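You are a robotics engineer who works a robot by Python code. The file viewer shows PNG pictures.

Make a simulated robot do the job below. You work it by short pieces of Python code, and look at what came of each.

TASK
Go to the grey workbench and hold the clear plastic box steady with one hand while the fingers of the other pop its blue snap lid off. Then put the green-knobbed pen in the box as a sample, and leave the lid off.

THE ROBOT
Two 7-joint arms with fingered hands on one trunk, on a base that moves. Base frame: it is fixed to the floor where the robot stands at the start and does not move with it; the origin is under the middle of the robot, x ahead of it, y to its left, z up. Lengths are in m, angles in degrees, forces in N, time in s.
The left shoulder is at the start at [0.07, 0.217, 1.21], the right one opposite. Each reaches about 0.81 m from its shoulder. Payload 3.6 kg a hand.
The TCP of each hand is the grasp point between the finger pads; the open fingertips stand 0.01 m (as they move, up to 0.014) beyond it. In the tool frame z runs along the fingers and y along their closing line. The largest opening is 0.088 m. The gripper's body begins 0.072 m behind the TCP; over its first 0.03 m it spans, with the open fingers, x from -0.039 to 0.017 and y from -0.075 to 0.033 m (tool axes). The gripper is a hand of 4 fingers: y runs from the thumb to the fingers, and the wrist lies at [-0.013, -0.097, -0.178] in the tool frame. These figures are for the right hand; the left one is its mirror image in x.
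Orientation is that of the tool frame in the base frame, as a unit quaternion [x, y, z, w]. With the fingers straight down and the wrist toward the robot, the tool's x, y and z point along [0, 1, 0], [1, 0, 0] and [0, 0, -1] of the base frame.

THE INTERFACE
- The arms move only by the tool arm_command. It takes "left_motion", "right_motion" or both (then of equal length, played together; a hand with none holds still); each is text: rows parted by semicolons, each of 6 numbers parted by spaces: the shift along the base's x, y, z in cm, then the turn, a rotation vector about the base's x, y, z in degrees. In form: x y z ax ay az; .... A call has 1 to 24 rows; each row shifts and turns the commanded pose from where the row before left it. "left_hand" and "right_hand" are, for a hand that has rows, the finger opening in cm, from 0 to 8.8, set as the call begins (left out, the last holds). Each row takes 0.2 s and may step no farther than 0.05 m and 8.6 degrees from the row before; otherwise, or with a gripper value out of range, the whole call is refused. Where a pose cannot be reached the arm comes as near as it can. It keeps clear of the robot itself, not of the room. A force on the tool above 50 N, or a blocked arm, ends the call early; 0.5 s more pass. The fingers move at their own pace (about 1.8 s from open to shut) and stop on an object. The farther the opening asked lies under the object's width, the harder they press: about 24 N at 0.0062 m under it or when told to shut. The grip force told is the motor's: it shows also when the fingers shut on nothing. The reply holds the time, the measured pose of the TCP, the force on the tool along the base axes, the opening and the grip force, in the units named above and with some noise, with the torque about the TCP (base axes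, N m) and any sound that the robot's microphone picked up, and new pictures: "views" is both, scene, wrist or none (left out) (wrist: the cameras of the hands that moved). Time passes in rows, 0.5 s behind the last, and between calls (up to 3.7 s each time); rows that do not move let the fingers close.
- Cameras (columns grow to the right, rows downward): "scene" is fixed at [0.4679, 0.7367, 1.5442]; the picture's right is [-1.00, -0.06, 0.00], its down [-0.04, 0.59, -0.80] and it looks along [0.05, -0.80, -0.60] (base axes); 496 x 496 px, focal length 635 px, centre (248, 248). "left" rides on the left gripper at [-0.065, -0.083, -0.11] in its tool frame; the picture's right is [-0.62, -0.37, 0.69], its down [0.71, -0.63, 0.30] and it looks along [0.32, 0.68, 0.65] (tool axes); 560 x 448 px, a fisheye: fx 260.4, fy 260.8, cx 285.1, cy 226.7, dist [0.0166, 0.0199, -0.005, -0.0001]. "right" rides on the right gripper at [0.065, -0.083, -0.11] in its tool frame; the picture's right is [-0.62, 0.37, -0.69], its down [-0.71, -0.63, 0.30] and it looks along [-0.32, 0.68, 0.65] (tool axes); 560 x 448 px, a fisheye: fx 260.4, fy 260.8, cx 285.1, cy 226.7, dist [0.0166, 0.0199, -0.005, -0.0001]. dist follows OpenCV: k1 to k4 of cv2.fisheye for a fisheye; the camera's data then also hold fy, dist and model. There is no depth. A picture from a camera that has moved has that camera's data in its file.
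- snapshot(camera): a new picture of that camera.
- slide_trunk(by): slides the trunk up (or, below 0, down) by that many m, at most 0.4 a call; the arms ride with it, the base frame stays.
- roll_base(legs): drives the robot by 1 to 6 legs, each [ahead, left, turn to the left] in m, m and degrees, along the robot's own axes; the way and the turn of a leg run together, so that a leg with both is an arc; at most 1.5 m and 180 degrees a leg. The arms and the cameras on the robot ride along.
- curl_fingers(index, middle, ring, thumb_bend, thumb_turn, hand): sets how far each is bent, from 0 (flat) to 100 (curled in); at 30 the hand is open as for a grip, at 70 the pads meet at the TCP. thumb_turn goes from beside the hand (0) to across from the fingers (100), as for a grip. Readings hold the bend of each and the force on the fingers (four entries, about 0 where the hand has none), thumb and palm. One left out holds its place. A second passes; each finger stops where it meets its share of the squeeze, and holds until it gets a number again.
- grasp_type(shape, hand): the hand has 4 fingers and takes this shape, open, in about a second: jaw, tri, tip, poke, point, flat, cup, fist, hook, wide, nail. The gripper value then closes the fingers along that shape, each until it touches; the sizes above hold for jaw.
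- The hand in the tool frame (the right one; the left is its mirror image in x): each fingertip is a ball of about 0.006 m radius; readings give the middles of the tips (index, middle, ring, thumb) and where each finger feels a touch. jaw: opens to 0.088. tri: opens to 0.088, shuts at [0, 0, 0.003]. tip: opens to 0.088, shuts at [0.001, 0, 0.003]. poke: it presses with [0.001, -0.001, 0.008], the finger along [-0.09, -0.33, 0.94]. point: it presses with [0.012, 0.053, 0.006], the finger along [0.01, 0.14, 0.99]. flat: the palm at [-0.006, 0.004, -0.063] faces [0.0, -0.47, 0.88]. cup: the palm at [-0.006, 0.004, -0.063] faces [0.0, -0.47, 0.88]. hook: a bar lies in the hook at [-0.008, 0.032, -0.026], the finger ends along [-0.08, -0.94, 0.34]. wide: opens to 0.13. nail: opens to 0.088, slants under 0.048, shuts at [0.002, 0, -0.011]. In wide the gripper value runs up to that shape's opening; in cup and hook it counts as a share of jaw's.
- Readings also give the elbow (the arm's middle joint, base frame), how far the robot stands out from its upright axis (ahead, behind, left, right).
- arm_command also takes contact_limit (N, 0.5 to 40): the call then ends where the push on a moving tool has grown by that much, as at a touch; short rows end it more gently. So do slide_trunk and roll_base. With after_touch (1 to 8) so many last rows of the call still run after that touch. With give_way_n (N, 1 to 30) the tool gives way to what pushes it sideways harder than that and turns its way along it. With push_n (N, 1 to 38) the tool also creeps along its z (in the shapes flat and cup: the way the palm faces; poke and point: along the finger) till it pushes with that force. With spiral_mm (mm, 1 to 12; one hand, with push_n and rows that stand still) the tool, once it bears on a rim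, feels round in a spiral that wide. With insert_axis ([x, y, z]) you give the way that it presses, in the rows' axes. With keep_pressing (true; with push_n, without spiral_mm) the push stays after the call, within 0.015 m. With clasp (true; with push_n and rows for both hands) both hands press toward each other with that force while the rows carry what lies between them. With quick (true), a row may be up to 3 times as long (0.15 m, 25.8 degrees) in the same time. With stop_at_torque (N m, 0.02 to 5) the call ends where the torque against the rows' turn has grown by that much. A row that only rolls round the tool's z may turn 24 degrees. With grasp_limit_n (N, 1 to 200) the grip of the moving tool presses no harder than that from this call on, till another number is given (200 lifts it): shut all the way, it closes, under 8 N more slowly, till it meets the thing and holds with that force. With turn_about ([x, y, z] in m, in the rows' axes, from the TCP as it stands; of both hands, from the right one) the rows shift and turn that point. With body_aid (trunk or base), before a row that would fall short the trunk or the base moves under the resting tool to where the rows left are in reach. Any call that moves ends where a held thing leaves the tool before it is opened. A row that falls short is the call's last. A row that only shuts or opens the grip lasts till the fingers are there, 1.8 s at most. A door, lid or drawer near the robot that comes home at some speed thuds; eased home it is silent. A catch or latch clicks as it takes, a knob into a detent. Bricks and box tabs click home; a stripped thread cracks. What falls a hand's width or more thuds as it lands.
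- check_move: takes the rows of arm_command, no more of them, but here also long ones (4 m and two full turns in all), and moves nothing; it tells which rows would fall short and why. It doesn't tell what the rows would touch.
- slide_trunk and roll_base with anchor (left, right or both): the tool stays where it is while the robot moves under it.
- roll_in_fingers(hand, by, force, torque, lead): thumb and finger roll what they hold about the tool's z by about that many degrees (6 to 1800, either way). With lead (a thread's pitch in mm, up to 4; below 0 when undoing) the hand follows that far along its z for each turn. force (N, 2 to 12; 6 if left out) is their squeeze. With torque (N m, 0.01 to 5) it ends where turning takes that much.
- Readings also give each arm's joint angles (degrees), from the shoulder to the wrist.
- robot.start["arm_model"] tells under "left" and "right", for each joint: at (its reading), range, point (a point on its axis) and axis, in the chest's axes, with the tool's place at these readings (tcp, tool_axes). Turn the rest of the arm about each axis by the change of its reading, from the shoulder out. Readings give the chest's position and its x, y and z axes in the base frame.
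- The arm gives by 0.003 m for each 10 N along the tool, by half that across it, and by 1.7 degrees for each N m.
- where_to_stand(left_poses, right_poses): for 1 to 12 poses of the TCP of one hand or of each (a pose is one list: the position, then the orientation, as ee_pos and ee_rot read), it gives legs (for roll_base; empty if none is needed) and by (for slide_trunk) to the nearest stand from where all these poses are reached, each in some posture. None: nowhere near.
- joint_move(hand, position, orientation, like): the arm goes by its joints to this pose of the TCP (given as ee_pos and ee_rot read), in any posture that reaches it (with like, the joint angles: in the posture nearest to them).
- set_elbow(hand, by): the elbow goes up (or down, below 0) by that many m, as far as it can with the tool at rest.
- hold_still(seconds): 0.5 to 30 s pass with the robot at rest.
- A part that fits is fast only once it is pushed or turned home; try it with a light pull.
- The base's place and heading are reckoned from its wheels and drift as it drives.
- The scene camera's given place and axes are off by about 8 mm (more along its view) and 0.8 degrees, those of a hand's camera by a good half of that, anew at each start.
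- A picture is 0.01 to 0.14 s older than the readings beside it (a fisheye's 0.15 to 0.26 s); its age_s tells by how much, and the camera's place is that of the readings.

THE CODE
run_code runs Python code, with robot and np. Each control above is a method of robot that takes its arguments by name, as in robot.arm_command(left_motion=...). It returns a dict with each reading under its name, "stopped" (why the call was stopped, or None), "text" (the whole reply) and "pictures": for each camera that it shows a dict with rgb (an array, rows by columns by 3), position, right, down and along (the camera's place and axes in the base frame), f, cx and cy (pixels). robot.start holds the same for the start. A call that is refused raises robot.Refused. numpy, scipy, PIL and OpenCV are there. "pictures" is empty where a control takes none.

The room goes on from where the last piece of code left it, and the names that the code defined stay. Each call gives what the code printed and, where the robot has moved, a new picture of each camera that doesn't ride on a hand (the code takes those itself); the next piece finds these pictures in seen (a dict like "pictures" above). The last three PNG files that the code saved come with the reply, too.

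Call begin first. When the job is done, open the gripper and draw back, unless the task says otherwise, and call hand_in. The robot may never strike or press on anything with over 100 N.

Request:
begin()

```text
The code runs in /workdir/runs/start0.
clock: 0.0
left_ee_pos: [0.4709, 0.2949, 1.3481]
left_ee_rot: [0.707, 0.707, 0.0, -0.001]
left_wrist_force: [-0.5, 0.5, 0.1]
left_ft_torque: [0.02, 0.02, 0.01]
left_opening: 0.0878
left_grip_force: 0.1
left_shape: jaw
left_bend: [30.0, 30.0, 30.0, 30.0, 97.0]
left_finger forces: [0.1, 0.1, 0.0, 0.1, 0.0, 0.0]
left_fingertips: [[-0.0053, 0.049, 0.0021], [0.0095, 0.0502, 0.0025], [0.0233, 0.05, 0.0], [0.0007, -0.05, 0.0012]]
left_joint angles: [99.3, 55.3, -42.1, 95.7, 75.7, -115.2, 30.7]
left_elbow: [0.238, 0.4335, 1.2623]
right_ee_pos: [0.5196, -0.1458, 1.2669]
right_ee_rot: [0.707, 0.707, 0.0, 0.0]
right_wrist_force: [-0.3, -0.3, 0.2]
right_ft_torque: [0.02, 0.02, -0.01]
right_opening: 0.0877
right_grip_force: 0.0
right_shape: jaw
right_bend: [30.0, 30.0, 30.0, 30.0, 97.0]
right_finger forces: [0.1, 0.0, 0.0, 0.1, 0.1, 0.0]
right_fingertips: [[0.0051, 0.0495, 0.0022], [-0.0092, 0.0504, 0.0027], [-0.0227, 0.0503, 0.0003], [0.0, -0.0497, 0.001]]
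right_joint angles: [84.8, 33.1, -40.7, 101.1, 57.2, -115.2, 45.2]
right_elbow: [0.3146, -0.35, 1.21]
trunk travel left (down, up): [-0.7, 0.24]
robot x, y, heading: [-0.0012, -0.0008, -0.1]
stands out: [0.583, 0.321, 0.51, 0.43]
chest position: [0.0003, -0.0007, 1.2108]
chest axes: [[1.0, 0.0, -0.0001], [0.0, 1.0, 0.0], [0.0001, 0.0, 1.0]]
at 0 s; pictures: scene
```

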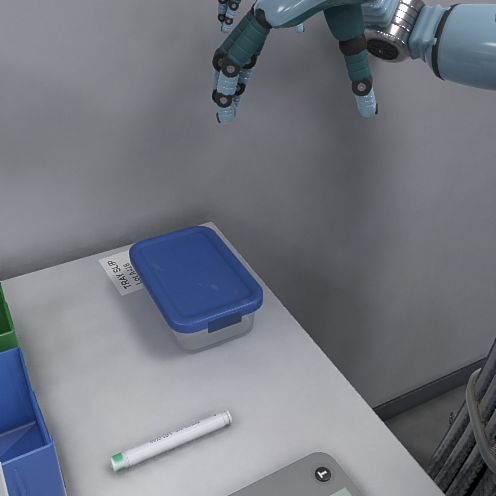

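```python
from PIL import Image
import json
print(robot.start.keys())
print(robot.start['arm_model'])
pics={}
for c in ['scene','left','right']:
    r=robot.snapshot(camera=c)
    p=r['pictures'][c]
    pics[c]=p
    print(c,{k:v for k,v in p.items() if k!='rgb'})
    im=Image.fromarray(p['rgb']); im=im.resize((im.width*2,im.height*2),Image.LANCZOS); im.save(f'{c}.png')
print(r.keys())
```

```text
dict_keys(['stopped', 'text', 'clock', 'left_ee_pos', 'left_ee_rot', 'left_wrist_force', 'left_ft_torque', 'left_opening', 'left_grip_force', 'left_shape', 'left_bend', 'left_finger forces', 'left_fingertips', 'left_joint angles', 'left_elbow', 'right_ee_pos', 'right_ee_rot', 'right_wrist_force', 'right_ft_torque', 'right_opening', 'right_grip_force', 'right_shape', 'right_bend', 'right_finger forces', 'right_fingertips', 'right_joint angles', 'right_elbow', 'trunk travel left (down, up)', 'robot x, y, heading', 'stands out', 'chest position', 'chest axes', 'pictures', 'arm_model'])
{'left': {'at': [99.34, 55.26, -42.15, 95.7, 75.7, -115.17, 30.73], 'range': [[-66.0, 170.0], [-23.0, 147.0], [-147.0, 147.0], [2.0, 144.0], [-164.0, 164.0], [-115.0, 115.0], [-172.0, 172.0]], 'point': [[0.0699, 0.1491, 0.0], [0.0699, 0.2172, 0.0], [0.1167, 0.2855, 0.0077], [0.2381, 0.4338, 0.0496], [0.2934, 0.4088, 0.1381], [0.3737, 0.3074, 0.3155], [0.4068, 0.3074, 0.2715]], 'axis': [[0.0, -1.0, 0.0], [-0.1624, 0.0, 0.9867], [-0.5623, -0.8217, -0.0926], [0.7102, -0.4225, -0.5632], [-0.3657, 0.4621, -0.8079], [-0.4076, -0.8599, -0.3074], [-0.6018, -0.0002, 0.7987]], 'slides': [False, False, False, False, False, False, False], 'tcp': [0.4706, 0.2948, 0.1376], 'tool_axes': [[-0.0005, 1.0, -0.0001], [1.0, 0.0005, 0.0], [0.0, -0.0001, -1.0]]}, 'right': {'at': [84.78, 33.08, -40.72, 101.13, 57.22, -115.17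, 45.18], 'range': [[-66.0, 170.0], [-23.0, 147.0], [-147.0, 147.0], [2.0, 144.0], [-164.0, 164.0], [-115.0, 115.0], [-172.0, 172.0]], 'point': [[0.0699, -0.1492, 0.0], [0.0699, -0.2172, 0.0], [0.1393, -0.2626, -0.0063], [0.3136, -0.3526, 0.0], [0.3661, -0.2988, 0.0766], [0.4219, -0.158, 0.2354], [0.455, -0.158, 0.1915]], 'axis': [[0.0, -1.0, 0.0], [-0.0909, 0.0, -0.9959], [0.8345, -0.5458, -0.0762], [-0.3527, -0.6351, 0.6872], [0.2544, 0.6417, 0.7236], [0.5662, -0.7054, 0.4265], [0.6015, -0.0003, -0.7989]], 'slides': [False, False, False, False, False, False, False], 'tcp': [0.5187, -0.1454, 0.0575], 'tool_axes': [[0.0008, 1.0, 0.0002], [1.0, -0.0008, -0.0004], [-0.0004, 0.0002, -1.0]]}}
scene {'position': array([0.4679, 0.7367, 1.5442]), 'right': array([-0.998 , -0.0624,  0.    ]), 'down': array([-0.0372,  0.5947, -0.8031]), 'along': array([ 0.0501, -0.8015, -0.5958]), 'f': 635.4, 'cx': 248.0, 'cy': 248.0, 'age_s': 0.052}
left {'position': array([0.3888, 0.231 , 1.4563]), 'right': array([-0.3685, -0.6195, -0.6932]), 'down': array([-0.6298,  0.7148, -0.304 ]), 'along': array([ 0.6838,  0.3245, -0.6535]), 'f': 260.4, 'cx': 285.1, 'cy': 226.7, 'fy': 260.8, 'dist': array([ 0.0166,  0.0199, -0.005 , -0.0001]), 'model': 'fisheye', 'age_s': 0.238}
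right {'position': array([ 0.4361, -0.0806,  1.3773]), 'right': array([ 0.3693, -0.6195,  0.6927]), 'down': array([-0.6314, -0.7142, -0.3021]), 'along': array([ 0.6819, -0.3259, -0.6549]), 'f': 260.4, 'cx': 285.1, 'cy': 226.7, 'fy': 260.8, 'dist': array([ 0.0166,  0.0199, -0.005 , -0.0001]), 'model': 'fisheye', 'age_s': 0.227}
dict_keys(['stopped', 'text', 'taken', 'pictures'])
at 0 s; pictures: scene.png, left.png, right.png
```

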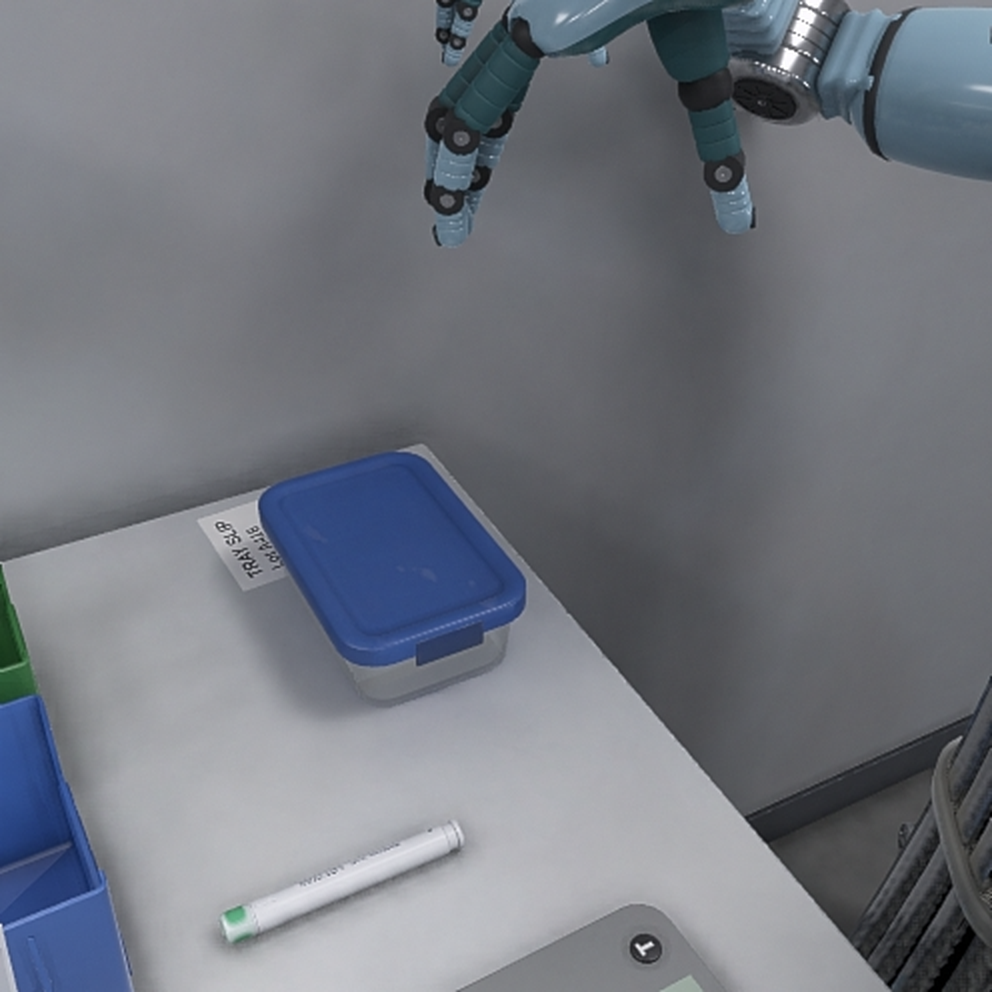

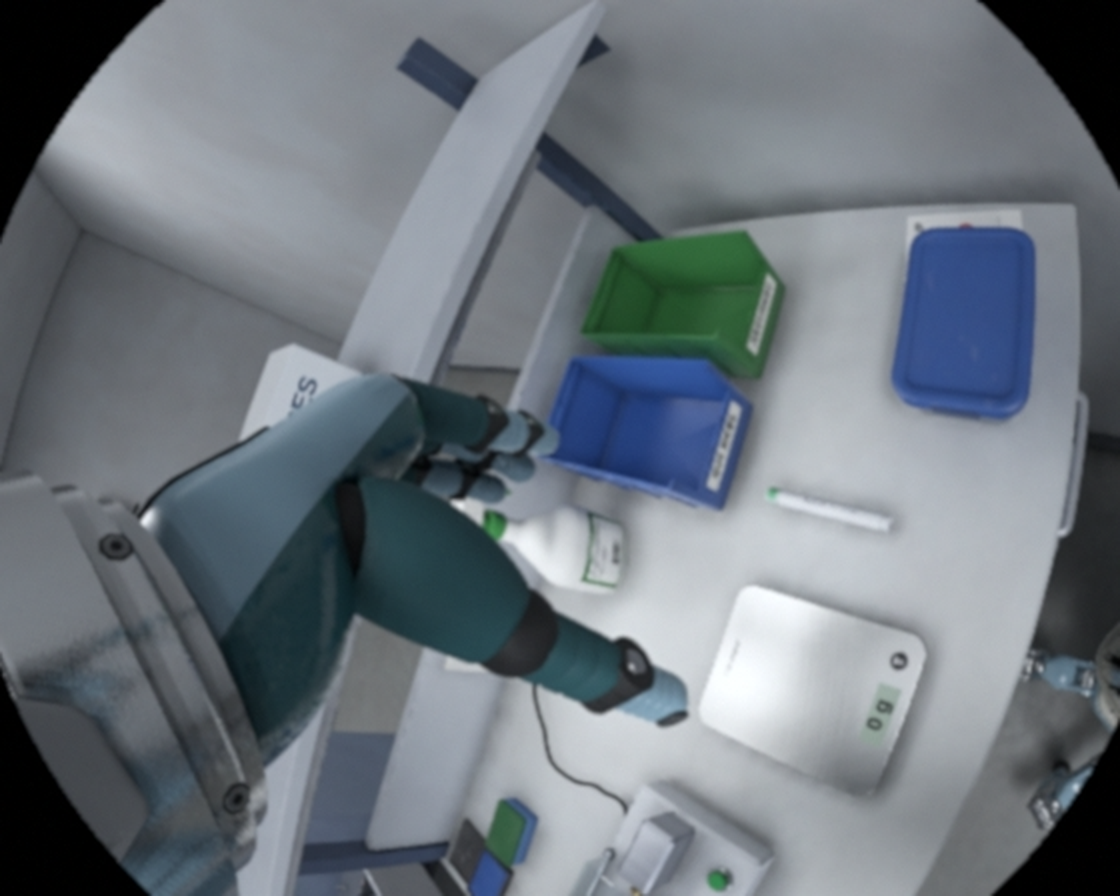

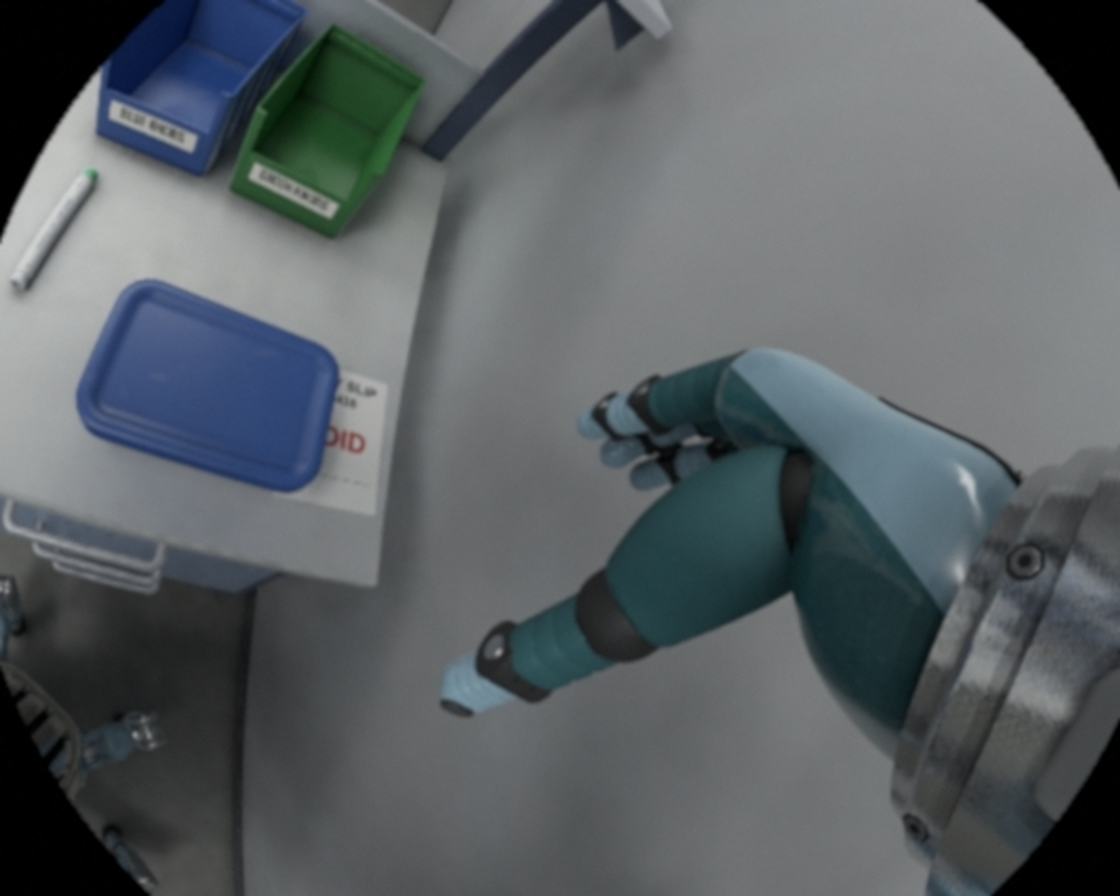

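```python
import cv2
from scipy.spatial.transform import Rotation as Rot
np.set_printoptions(precision=4,suppress=True)
def ray(p,u,v):
    if p.get('model')=='fisheye':
        x=(u-p['cx'])/p['f']; y=(v-p['cy'])/p['fy']
        td=np.hypot(x,y); k=p['dist']; t=td
        for _ in range(20):
            f=t*(1+k[0]*t**2+k[1]*t**4+k[2]*t**6+k[3]*t**8)-td
            df=1+3*k[0]*t**2+5*k[1]*t**4+7*k[2]*t**6+9*k[3]*t**8
            t-=f/df
        d=np.array([np.sin(t)*x/max(td,1e-9),np.sin(t)*y/max(td,1e-9),np.cos(t)])
    else:
        d=np.array([(u-p['cx'])/p['f'],(v-p['cy'])/p['f'],1.0])
    D=d[0]*np.array(p['right'])+d[1]*np.array(p['down'])+d[2]*np.array(p['along'])
    return np.array(p['position']),D/np.linalg.norm(D)
def proj(p,P):
    q=np.array(P)-np.array(p['position'])
    d=np.array([q@p['right'],q@p['down'],q@p['along']])
    if p.get('model')=='fisheye':
        r=np.hypot(d[0],d[1]); t=np.arctan2(r,d[2]); k=p['dist']
        td=t*(1+k[0]*t**2+k[1]*t**4+k[2]*t**6+k[3]*t**8)
        return np.array([p['cx']+p['f']*td*d[0]/r,p['cy']+p['fy']*td*d[1]/r])
    return np.array([p['cx']+p['f']*d[0]/d[2],p['cy']+p['f']*d[1]/d[2]])
def tri(obs):
    A=np.zeros((3,3));b=np.zeros(3);rs=[]
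    for p,u,v in obs:
        o,d=ray(p,u,v);M=np.eye(3)-np.outer(d,d);A+=M;b+=M@o;rs.append((o,M))
    P=np.linalg.solve(A,b)
    return P,[round(float(np.linalg.norm(M@(P-o))),4) for o,M in rs]
def onz(p,u,v,z):
    o,d=ray(p,u,v);return o+d*(z-o[2])/d[2]
S,L,Rr=pics['scene'],pics['left'],pics['right']
def h(*a): return [(p,u/2-.25,v/2-.25) for p,u,v in a]
print('pen green',tri(h((S,232,922),(L,773,494),(Rr,91,176))))
print('pen end',tri(h((S,458,835),(L,889,524),(Rr,18,286))))
print('bench corner',tri(h((S,422,444),(L,1075,205),(Rr,377,585))))
print('paper corner',tri(h((S,197,518),(L,908,216),(Rr,388,383))))
print('T button',tri(h((S,646,947),(L,899,661))))
for nm,o in {'c1':((S,360,655),(L,900,395),(Rr,142,287)),'c2':((S,520,598),(L,1017,410),(Rr,84,410)),'c3':((S,408,455),(L,1030,235),(Rr,304,480)),'c4':((S,265,492),(L,918,235),(Rr,333,360))}.items():
    print(nm,tri(h(*o)))
```

```text
pen green (array([0.6557, 0.3037, 0.9137]), [0.0086, 0.0047, 0.004])
pen end (array([0.534 , 0.2317, 0.9098]), [0.011, 0.007, 0.0043])
bench corner (array([ 0.6033, -0.2048,  0.9034]), [0.0098, 0.0062, 0.0048])
paper corner (array([ 0.7733, -0.0759,  0.9111]), [0.0087, 0.0053, 0.0051])
T button (array([0.4197, 0.3113, 0.9208]), [0.009, 0.009])
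c1 (array([0.6052, 0.1324, 0.9631]), [0.0096, 0.0037, 0.0072])
c2 (array([0.5041, 0.0729, 0.9659]), [0.0112, 0.0043, 0.0072])
c3 (array([ 0.5981, -0.0862,  0.9745]), [0.0093, 0.0039, 0.0056])
c4 (array([ 0.6995, -0.0256,  0.9757]), [0.0086, 0.0076, 0.0048])
at 0 s; pictures: none, as the robot has not moved
```

```python
def projN(p,P):
    q=P-np.array(p['position'])
    d=np.stack([q@p['right'],q@p['down'],q@p['along']],-1)
    if p.get('model')=='fisheye':
        r=np.hypot(d[...,0],d[...,1])+1e-12; t=np.arctan2(r,d[...,2]); k=p['dist']
        td=t*(1+k[0]*t**2+k[1]*t**4+k[2]*t**6+k[3]*t**8)
        return np.stack([p['cx']+p['f']*td*d[...,0]/r,p['cy']+p['fy']*td*d[...,1]/r],-1)
    return np.stack([p['cx']+p['f']*d[...,0]/d[...,2],p['cy']+p['f']*d[...,1]/d[...,2]],-1)
def topdown(p,z,x0,x1,y0,y1,res=0.001,grid=0.1):
    xs=np.arange(x1,x0,-res); ys=np.arange(y1,y0,-res)
    X,Y=np.meshgrid(xs,ys,indexing='ij')
    uv=projN(p,np.stack([X,Y,np.full_like(X,z)],-1)).astype(np.float32)
    im=cv2.remap(p['rgb'],uv[...,0],uv[...,1],cv2.INTER_CUBIC)
    im=np.ascontiguousarray(im)
    if grid:
      for x in np.arange(np.ceil(x0/grid)*grid,x1,grid):
        r=int((x1-x)/res); cv2.line(im,(0,r),(im.shape[1],r),(255,255,0),1); cv2.putText(im,f'x{x:.2f}',(2,r-2),0,0.45,(255,0,0),1)
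      for y in np.arange(np.ceil(y0/grid)*grid,y1,grid):
        c=int((y1-y)/res); cv2.line(im,(c,0),(c,im.shape[0]),(255,255,0),1); cv2.putText(im,f'y{y:.2f}',(c+2,12),0,0.45,(255,0,0),1)
    return im
Image.fromarray(topdown(L,0.90,-0.1,1.2,-0.5,0.9,0.0014)).save('a.png')
Image.fromarray(topdown(Rr,0.90,-0.1,1.2,-0.5,0.9,0.0014)).save('b.png')
Image.fromarray(topdown(Rr,0.0,-0.6,1.2,-1.0,0.9,0.002,0.2)).save('c.png')
print(onz(S,750/2,815/2,0),onz(S,970/2,717/2,0), onz(S,745/2,850/2,0),onz(S,970/2,738/2,0))
print(onz(Rr,257/2,590/2,0),onz(Rr,243/2,880/2,0))
```

```text
[ 0.1605 -0.5505 -0.    ] [-0.2221 -0.7779  0.    ] [ 0.1743 -0.4844 -0.    ] [-0.2111 -0.7308  0.    ]
[ 0.6978 -0.2052  0.    ] [ 0.0698 -0.5875  0.    ]
at 0 s; pictures: a.png, b.png, c.png
```

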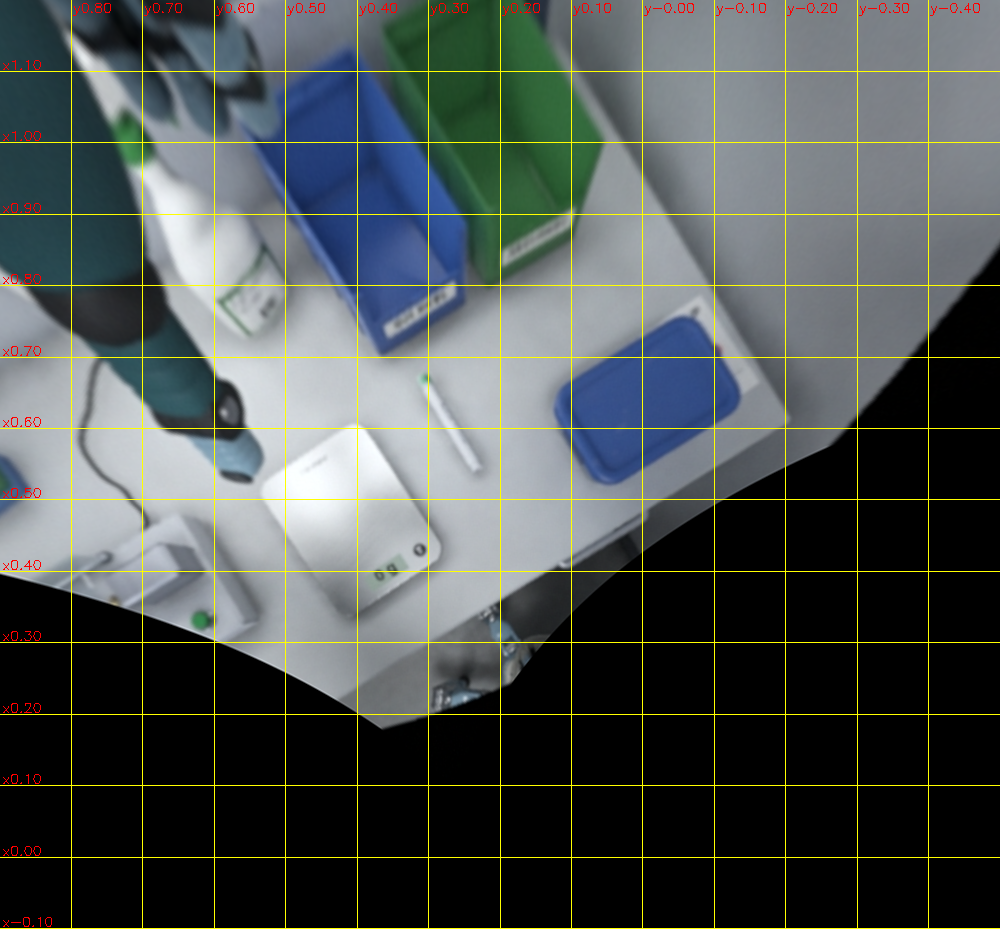

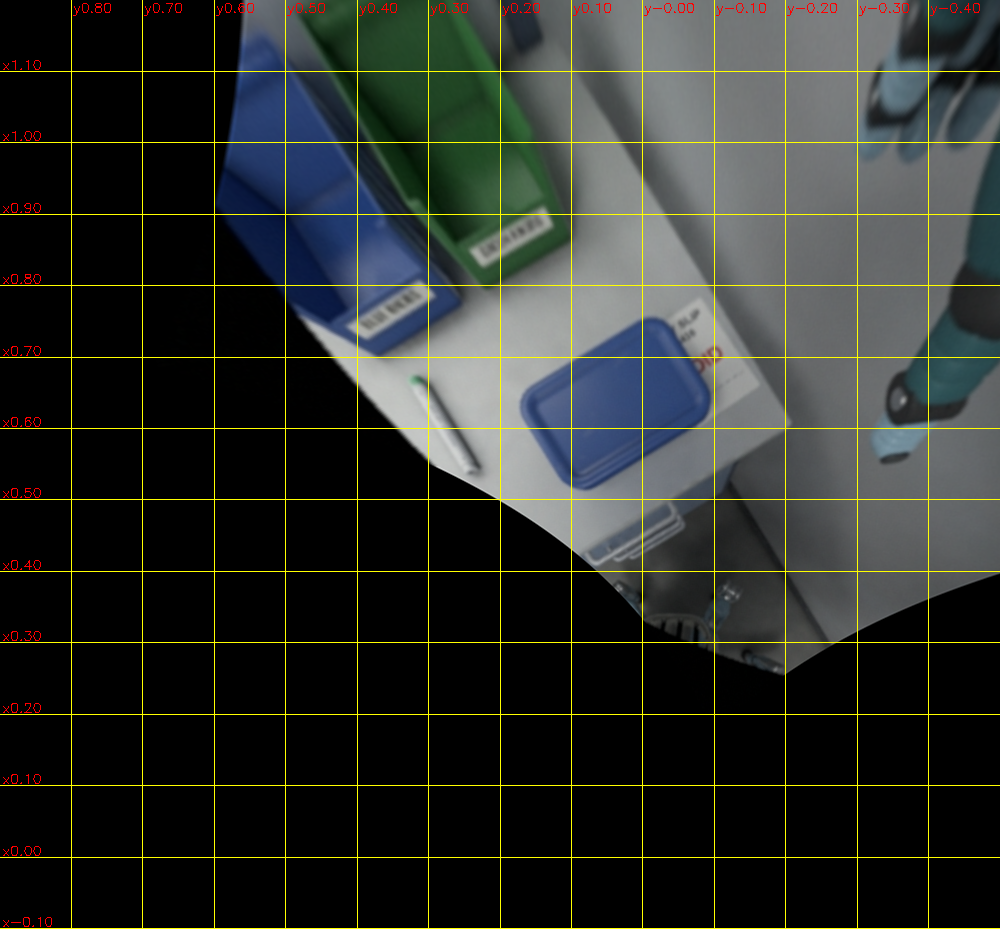

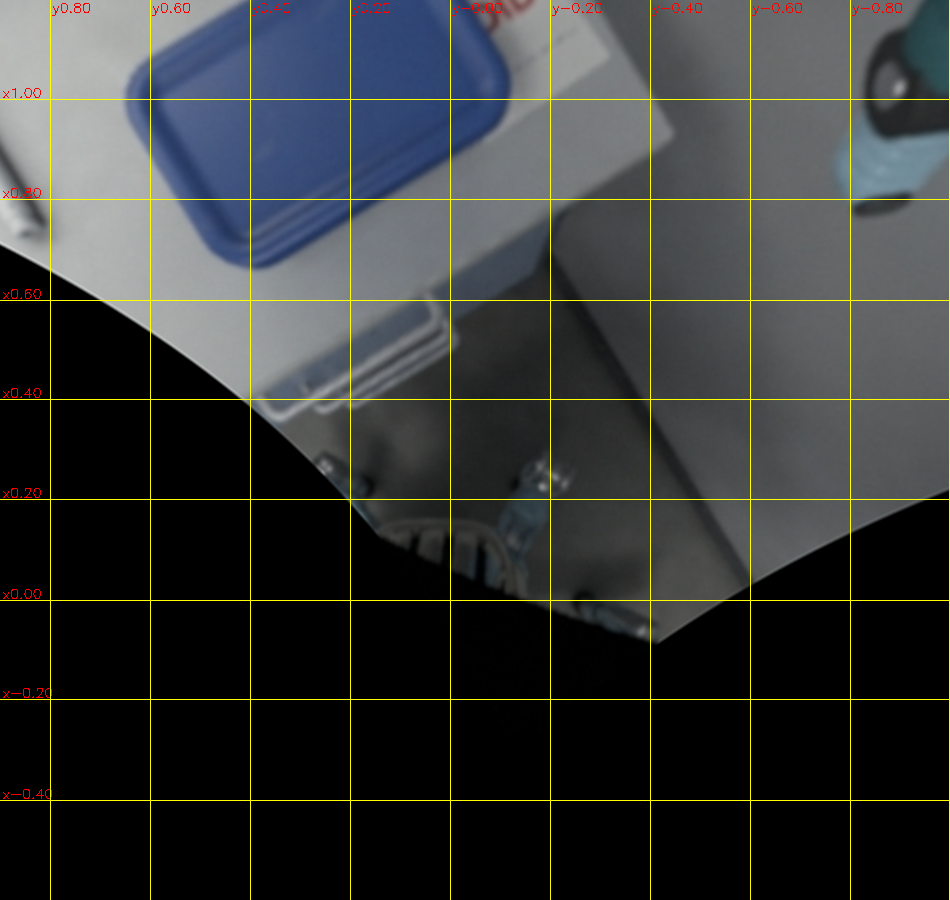

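```python
TH=np.radians(31.5)
U=np.array([np.cos(TH),np.sin(TH),0]);V=np.array([-np.sin(TH),np.cos(TH),0]);Z=np.array([0,0,1.0])
B=np.stack([U,V,Z],1)
def W(u,v,z): return B@np.array([u,v,z])
def Bn(P): return B.T@np.array(P)
st={'r':robot.start}
def upd(r):
    if 'left_ee_pos' in r: st['r']=r
    return r
def pose(hd):
    r=st['r']; return np.array(r[hd+'_ee_pos']),Rot.from_quat(r[hd+'_ee_rot'])
def show(r=None,hands=('left','right')):
    r=r or st['r']
    print('t',r['clock'],'stopped:',r['stopped'])
    for hd in hands:
        R=Rot.from_quat(r[hd+'_ee_rot']).as_matrix()
        print(' ',hd,'uvz',Bn(r[hd+'_ee_pos']),'y',(B.T@R[:,1]).round(2),'z',(B.T@R[:,2]).round(2),'F',Bn(r[hd+'_wrist_force']).round(1),'T',Bn(r[hd+'_ft_torque']).round(2),'open',r[hd+'_opening'],'grip',r[hd+'_grip_force'])
        print('      elbow',Bn(r[hd+'_elbow']).round(3),'q',r[hd+'_joint angles'],'ff',r[hd+'_finger forces'],'bend',r[hd+'_bend'])
    for k in r:
        if 'sound' in k or 'touch' in k or 'heard' in k: print('  ',k,r[k])
def ori(y,z):
    z=np.array(z,float);z/=np.linalg.norm(z);y=np.array(y,float);y-=z*(y@z);y/=np.linalg.norm(y)
    return Rot.from_matrix(B@np.stack([np.cross(y,z),y,z],1))
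def rows_to(p0,R0,p1,R1,step=0.03,ang=6,n=None):
    d=np.array(p1)-p0; rv=(R1*R0.inv()).as_rotvec(degrees=True)
    if n is None: n=max(1,int(np.ceil(max(np.linalg.norm(d)/step,np.linalg.norm(rv)/ang))))
    return [np.r_[d*100/n,rv/n] for _ in range(n)]
def txt(rows): return '; '.join(' '.join(f'{x:.4f}' for x in r) for r in rows)
def check(hd,p1,R1):
    p0,R0=pose(hd); rows=rows_to(p0,R0,p1,R1,0.04,8); 
    if len(rows)>24: rows=rows_to(p0,R0,p1,R1,n=24)
    r=robot.check_move(**{hd+'_motion':txt(rows)}); print(r['text']); return r
def go(hd,p1,R1=None,step=0.03,ang=6,op=None,quiet=False,**kw):
    p0,R0=pose(hd); R1=R0 if R1 is None else R1
    rows=rows_to(p0,R0,p1,R1,step,ang)
    while rows:
        a={hd+'_motion':txt(rows[:24])}; rows=rows[24:]
        if op is not None: a[hd+'_hand']=op
        r=upd(robot.arm_command(**a,**kw))
        if r['stopped']: break
    if not quiet: show(r,(hd,))
    return r
shots=[]
def snap(c,name=None,scale=2,crop=None):
    p=robot.snapshot(camera=c)['pictures'][c]; shots.append((c,p))
    if name: save(p,name,scale,crop)
    return p
def save(p,name,scale=2,crop=None):
    im=Image.fromarray(p['rgb'])
    if crop: im=im.crop(crop)
    im.resize((int(im.width*scale),int(im.height*scale)),Image.BICUBIC).save(name)
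show()
def Lori(pitch,yaw=0):
    a=np.radians(pitch);b=np.radians(yaw)
    return ori([np.cos(b),np.sin(b),0],[np.sin(b)*np.cos(a),-np.cos(b)*np.cos(a),-np.sin(a)])
r=check('left',W(0.53,-0.05,1.10),Lori(45)); print(r.keys())
save(S,'a.png',6,(115,210,275,370))
for nm,P in dict(c1=[0.6052,0.1324,0.9631],c2=[0.5041,0.0729,0.9659],c3=[0.5981,-0.0862,0.9745],c4=[0.6995,-0.0256,0.9757],pg=[0.6557,0.3037,0.9137],pe=[0.534,0.2317,0.9098]).items(): print(nm,Bn(P))
```

```text
t 0.0 stopped: None
  left uvz [0.5556 0.0054 1.3481] y [ 0.85 -0.52 -0.  ] z [-0.  0. -1.] F [-0.2  0.7  0.1] T [0.03 0.01 0.01] open 0.0878 grip 0.1
      elbow [0.429 0.245 1.262] q [99.3, 55.3, -42.1, 95.7, 75.7, -115.2, 30.7] ff [0.1, 0.1, 0.0, 0.1, 0.0, 0.0] bend [30.0, 30.0, 30.0, 30.0, 97.0]
  right uvz [ 0.3669 -0.3958  1.2669] y [ 0.85 -0.52  0.  ] z [ 0.  0. -1.] F [-0.4 -0.1  0.2] T [ 0.03  0.01 -0.01] open 0.0877 grip 0.0
      elbow [ 0.085 -0.463  1.21 ] q [84.8, 33.1, -40.7, 101.1, 57.2, -115.2, 45.2] ff [0.1, 0.0, 0.0, 0.1, 0.1, 0.0] bend [30.0, 30.0, 30.0, 30.0, 97.0]
every row is in reach
left fingertips at the last pose, as now bent (base frame): [[0.522, 0.255, 1.102], [0.518, 0.264, 1.091], [0.512, 0.274, 1.084], [0.435, 0.207, 1.099]]
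dict_keys(['stopped', 'text', 'every row is in reach', 'left fingertips at the last pose, as now bent (base frame)', 'pictures'])
c1 [ 0.5852 -0.2033  0.9631]
c2 [ 0.4679 -0.2012  0.9659]
c3 [ 0.4649 -0.386   0.9745]
c4 [ 0.583  -0.3873  0.9757]
pg [ 0.7178 -0.0837  0.9137]
pe [ 0.5764 -0.0815  0.9098]
at 0 s; pictures: scene, a.png
```

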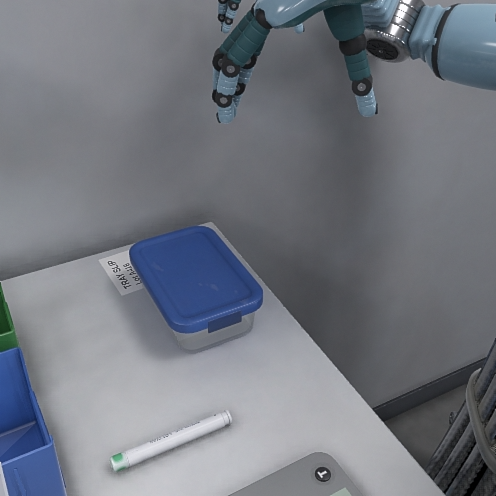

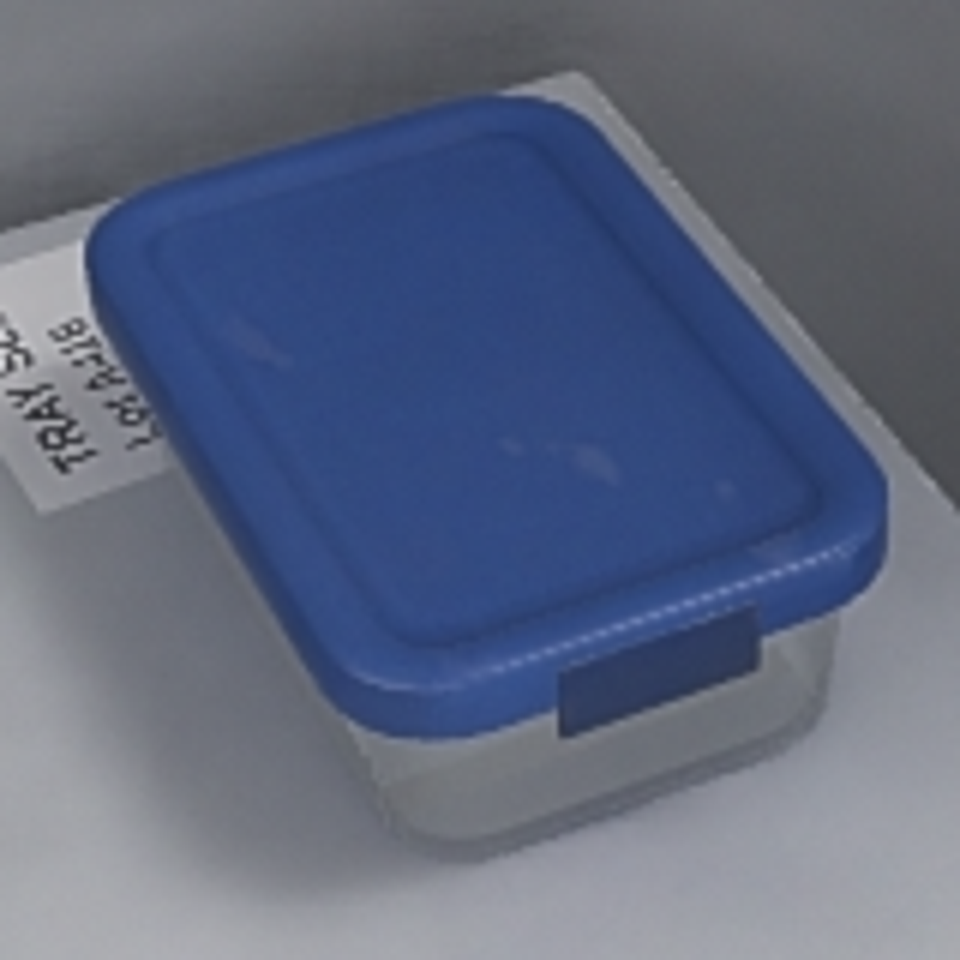

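```python
r=go('left',W(0.50,-0.07,1.20),Lori(55))
p1=snap('left','a.png')
r=go('left',W(0.50,-0.12,1.08),Lori(40))
p2=snap('left','b.png')
```

```text
t 2.1 stopped: None
  left uvz [ 0.4985 -0.071   1.1996] y [1.   0.01 0.  ] z [ 0.   -0.58 -0.82] F [ 0.6 -0.1  0.5] T [-0.01 -0.02  0.02] open 0.0878 grip 0.0
      elbow [0.378 0.338 1.21 ] q [75.8, 79.4, -47.8, 136.1, 70.8, -79.6, 99.4] ff [0.0, 0.2, 0.0, 0.0, 0.0, 0.1] bend [30.0, 30.0, 30.0, 30.0, 97.0]
t 4.3 stopped: None
  left uvz [ 0.5008 -0.12    1.0802] y [ 1.   -0.01  0.  ] z [-0.   -0.77 -0.64] F [0.2 0.1 0.1] T [ 0.   -0.01  0.  ] open 0.0878 grip 0.2
      elbow [0.366 0.349 1.184] q [54.8, 81.5, -60.1, 139.7, 34.6, -51.0, 123.7] ff [0.0, 0.0, 0.1, 0.0, 0.0, 0.0] bend [30.0, 30.0, 30.0, 30.0, 97.0]
at 4 s; pictures: scene, a.png, b.png
```

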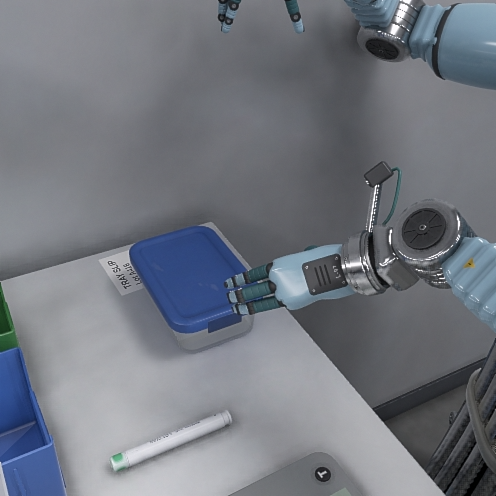

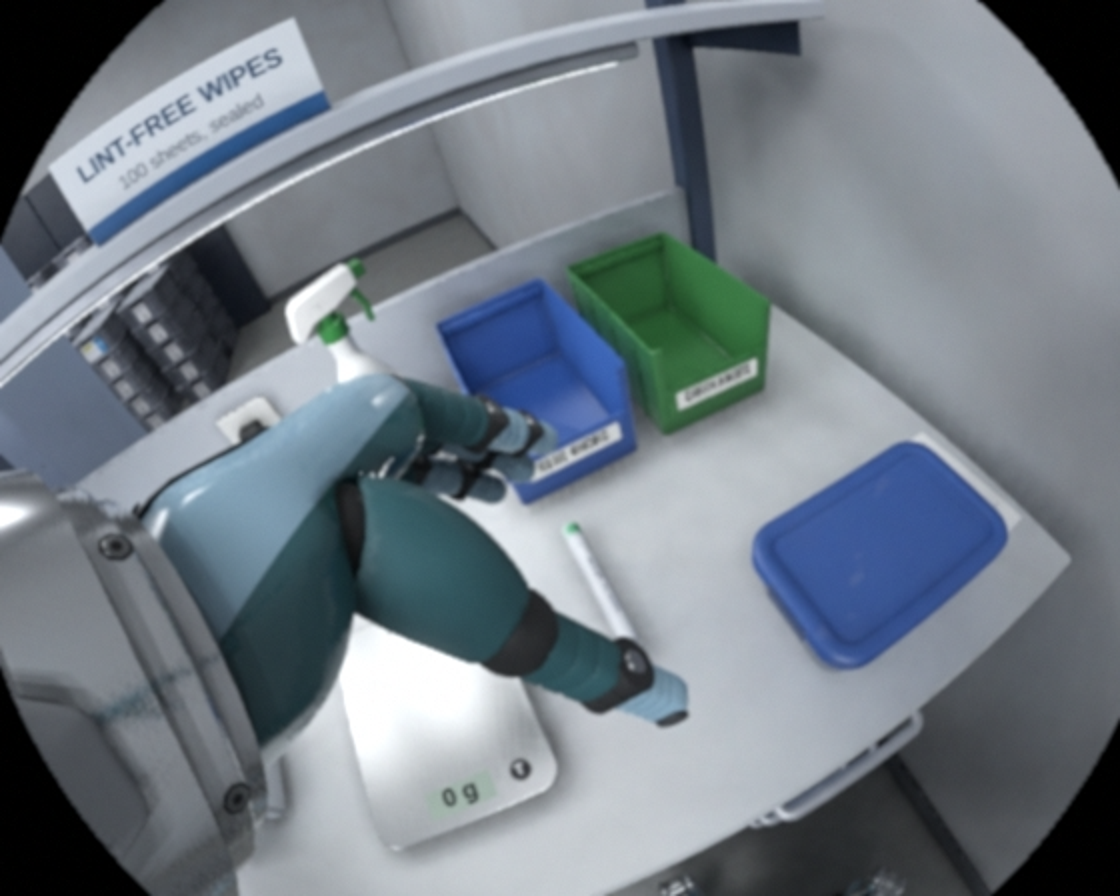

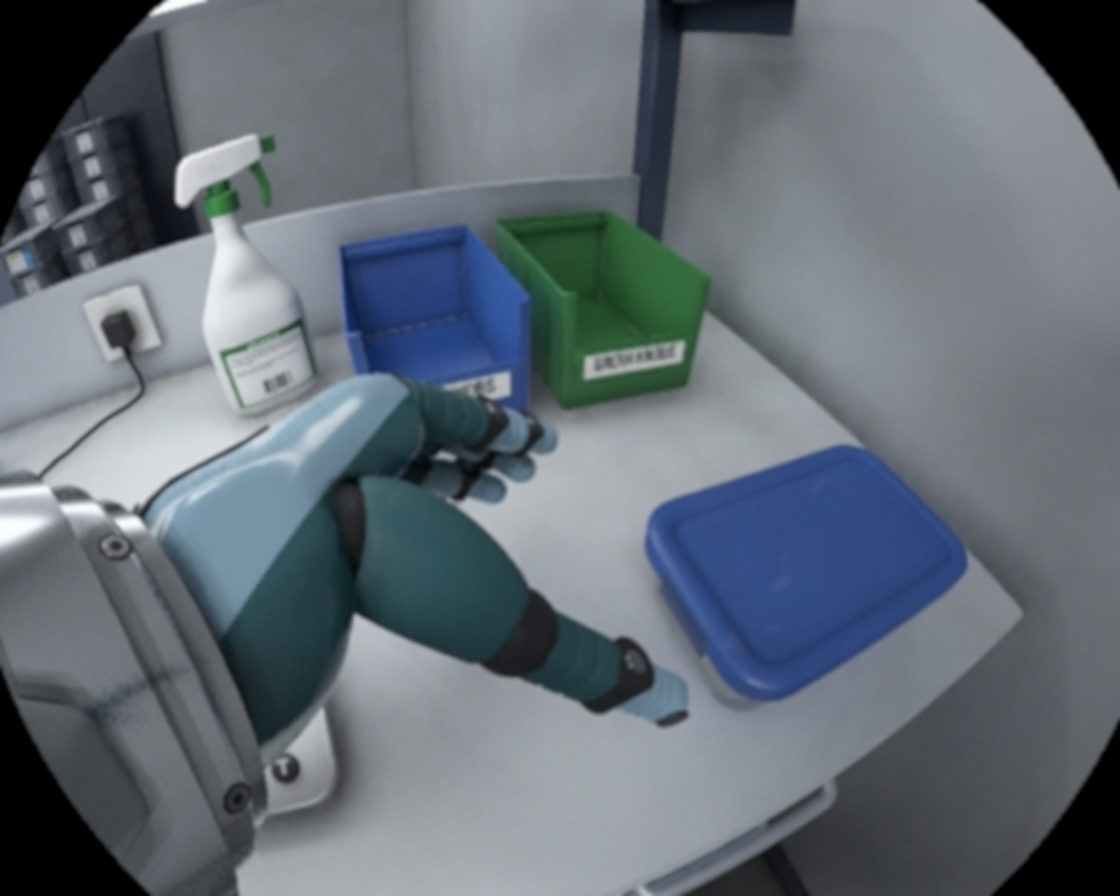

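```python
r=check('left',W(0.36,-0.26,1.05),Lori(15))
r=go('left',W(0.36,-0.26,1.05),Lori(15))
p3=snap('left','a.png')
r=check('left',W(0.32,-0.30,0.94),Lori(3))
```

```text
every row is in reach
left fingertips at the last pose, as now bent (base frame): [[0.486, -0.01, 1.054], [0.486, -0.007, 1.041], [0.482, -0.002, 1.028], [0.401, -0.06, 1.05]]
t 6.2 stopped: None
  left uvz [ 0.3612 -0.2616  1.0512] y [1. 0. 0.] z [ 0.   -0.96 -0.26] F [-0.7  0.6 -0.6] T [-0.01 -0.02 -0.03] open 0.0878 grip 0.1
      elbow [0.387 0.209 1.045] q [40.2, 42.1, -74.7, 136.5, -21.9, -68.7, 153.8] ff [0.0, 0.0, 0.1, 0.0, 0.0, 0.0] bend [30.0, 30.0, 30.0, 30.0, 97.0]
every row is in reach
left fingertips at the last pose, as now bent (base frame): [[0.471, -0.064, 0.944], [0.472, -0.064, 0.93], [0.47, -0.06, 0.916], [0.385, -0.114, 0.939]]
at 6 s; pictures: scene, a.png
```

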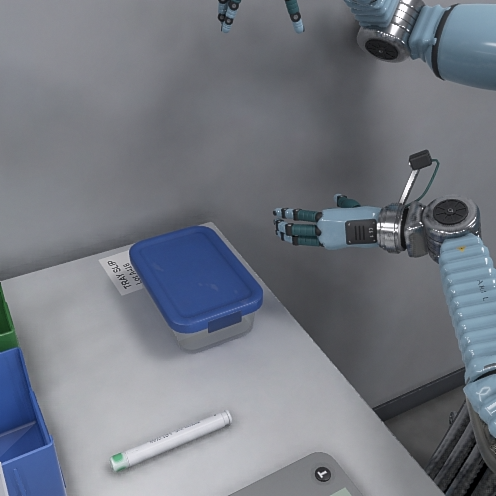

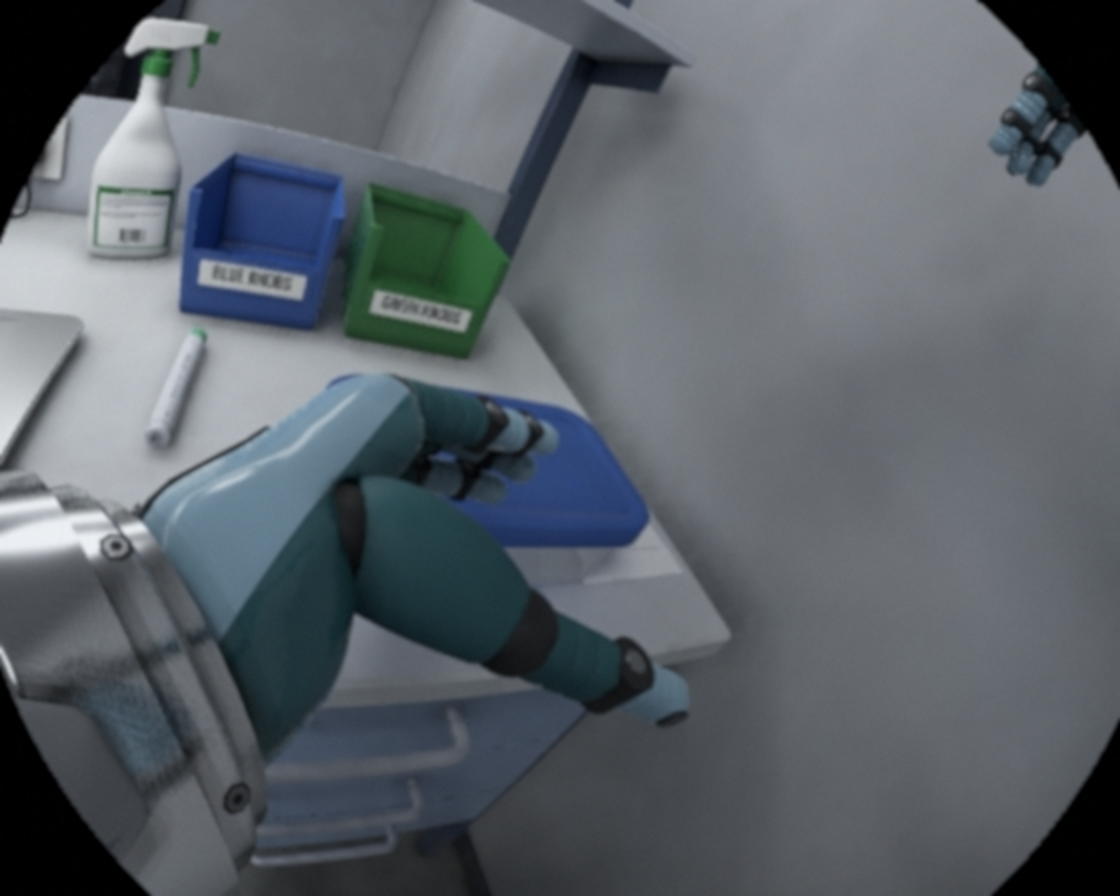

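```python
r=upd(robot.set_elbow(hand='left',by=0.12)); show(r,('left',))
r=go('left',W(0.33,-0.28,0.99),Lori(10))
p4=snap('left','a.png')
```

```text
t 7.6 stopped: None
  left uvz [ 0.3615 -0.2607  1.0512] y [1. 0. 0.] z [ 0.   -0.96 -0.26] F [-0.1  0.3  0. ] T [ 0.01 -0.04  0.01] open 0.0878 grip 0.1
      elbow [0.437 0.187 1.125] q [68.3, 43.4, -99.0, 136.4, -17.0, -74.5, 172.0] ff [0.0, 0.0, 0.0, 0.0, 0.1, 0.1] bend [30.0, 30.0, 30.0, 30.0, 97.0]
t 8.6 stopped: None
  left uvz [ 0.329  -0.2769  0.9895] y [ 1. -0.  0.] z [-0.   -0.99 -0.17] F [-0.3 -0.7 -0.2] T [-0.01 -0.    0.  ] open 0.0878 grip 0.0
      elbow [0.391 0.182 1.038] q [44.7, 36.3, -92.7, 126.1, -39.4, -70.2, 172.9] ff [0.0, 0.0, 0.0, 0.1, 0.0, 0.1] bend [30.0, 30.0, 30.0, 30.0, 97.0]
at 9 s; pictures: scene, a.png
```

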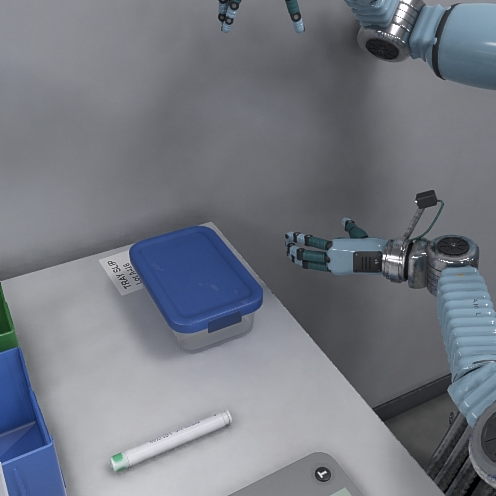

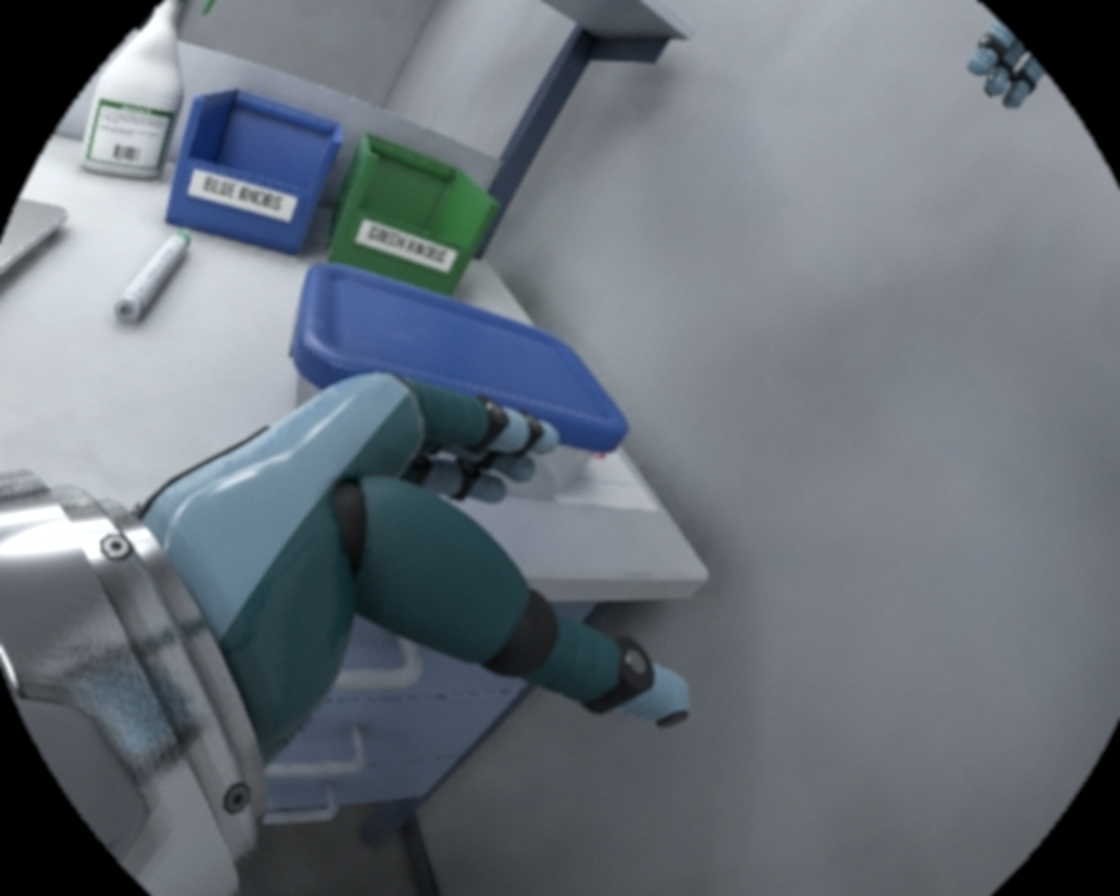

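```python
r=go('left',W(0.42,-0.14,1.0),Lori(18,15))
p5=snap('left','a.png',4,(250,100,500,330))
r=go('left',W(0.44,-0.12,0.975),Lori(18,20))
p6=snap('left','b.png',4,(250,100,500,330))
save(p6,'c.png')
```

```text
t 10.3 stopped: None
  left uvz [ 0.4202 -0.1411  0.9994] y [ 0.97  0.26 -0.01] z [ 0.24 -0.92 -0.31] F [-0.4  0.3 -1. ] T [ 0.03 -0.03 -0.03] open 0.0878 grip 0.0
      elbow [0.351 0.315 1.074] q [20.7, 63.3, -65.7, 143.3, -33.2, -68.9, 165.3] ff [0.0, 0.0, 0.0, 0.0, 0.1, 0.0] bend [30.0, 30.0, 30.0, 30.0, 97.0]
t 11.3 stopped: None
  left uvz [ 0.4402 -0.1213  0.9739] y [0.94 0.34 0.  ] z [ 0.32 -0.9  -0.3 ] F [ 0.6 -0.9 -0.1] T [-0.01 -0.04  0.01] open 0.0878 grip 0.1
      elbow [0.345 0.322 1.079] q [18.9, 64.6, -67.0, 139.6, -37.9, -70.6, 171.4] ff [0.1, 0.1, 0.0, 0.0, 0.0, 0.1] bend [30.0, 30.0, 30.0, 30.0, 97.0]
at 11 s; pictures: scene, a.png, b.png, c.png
```

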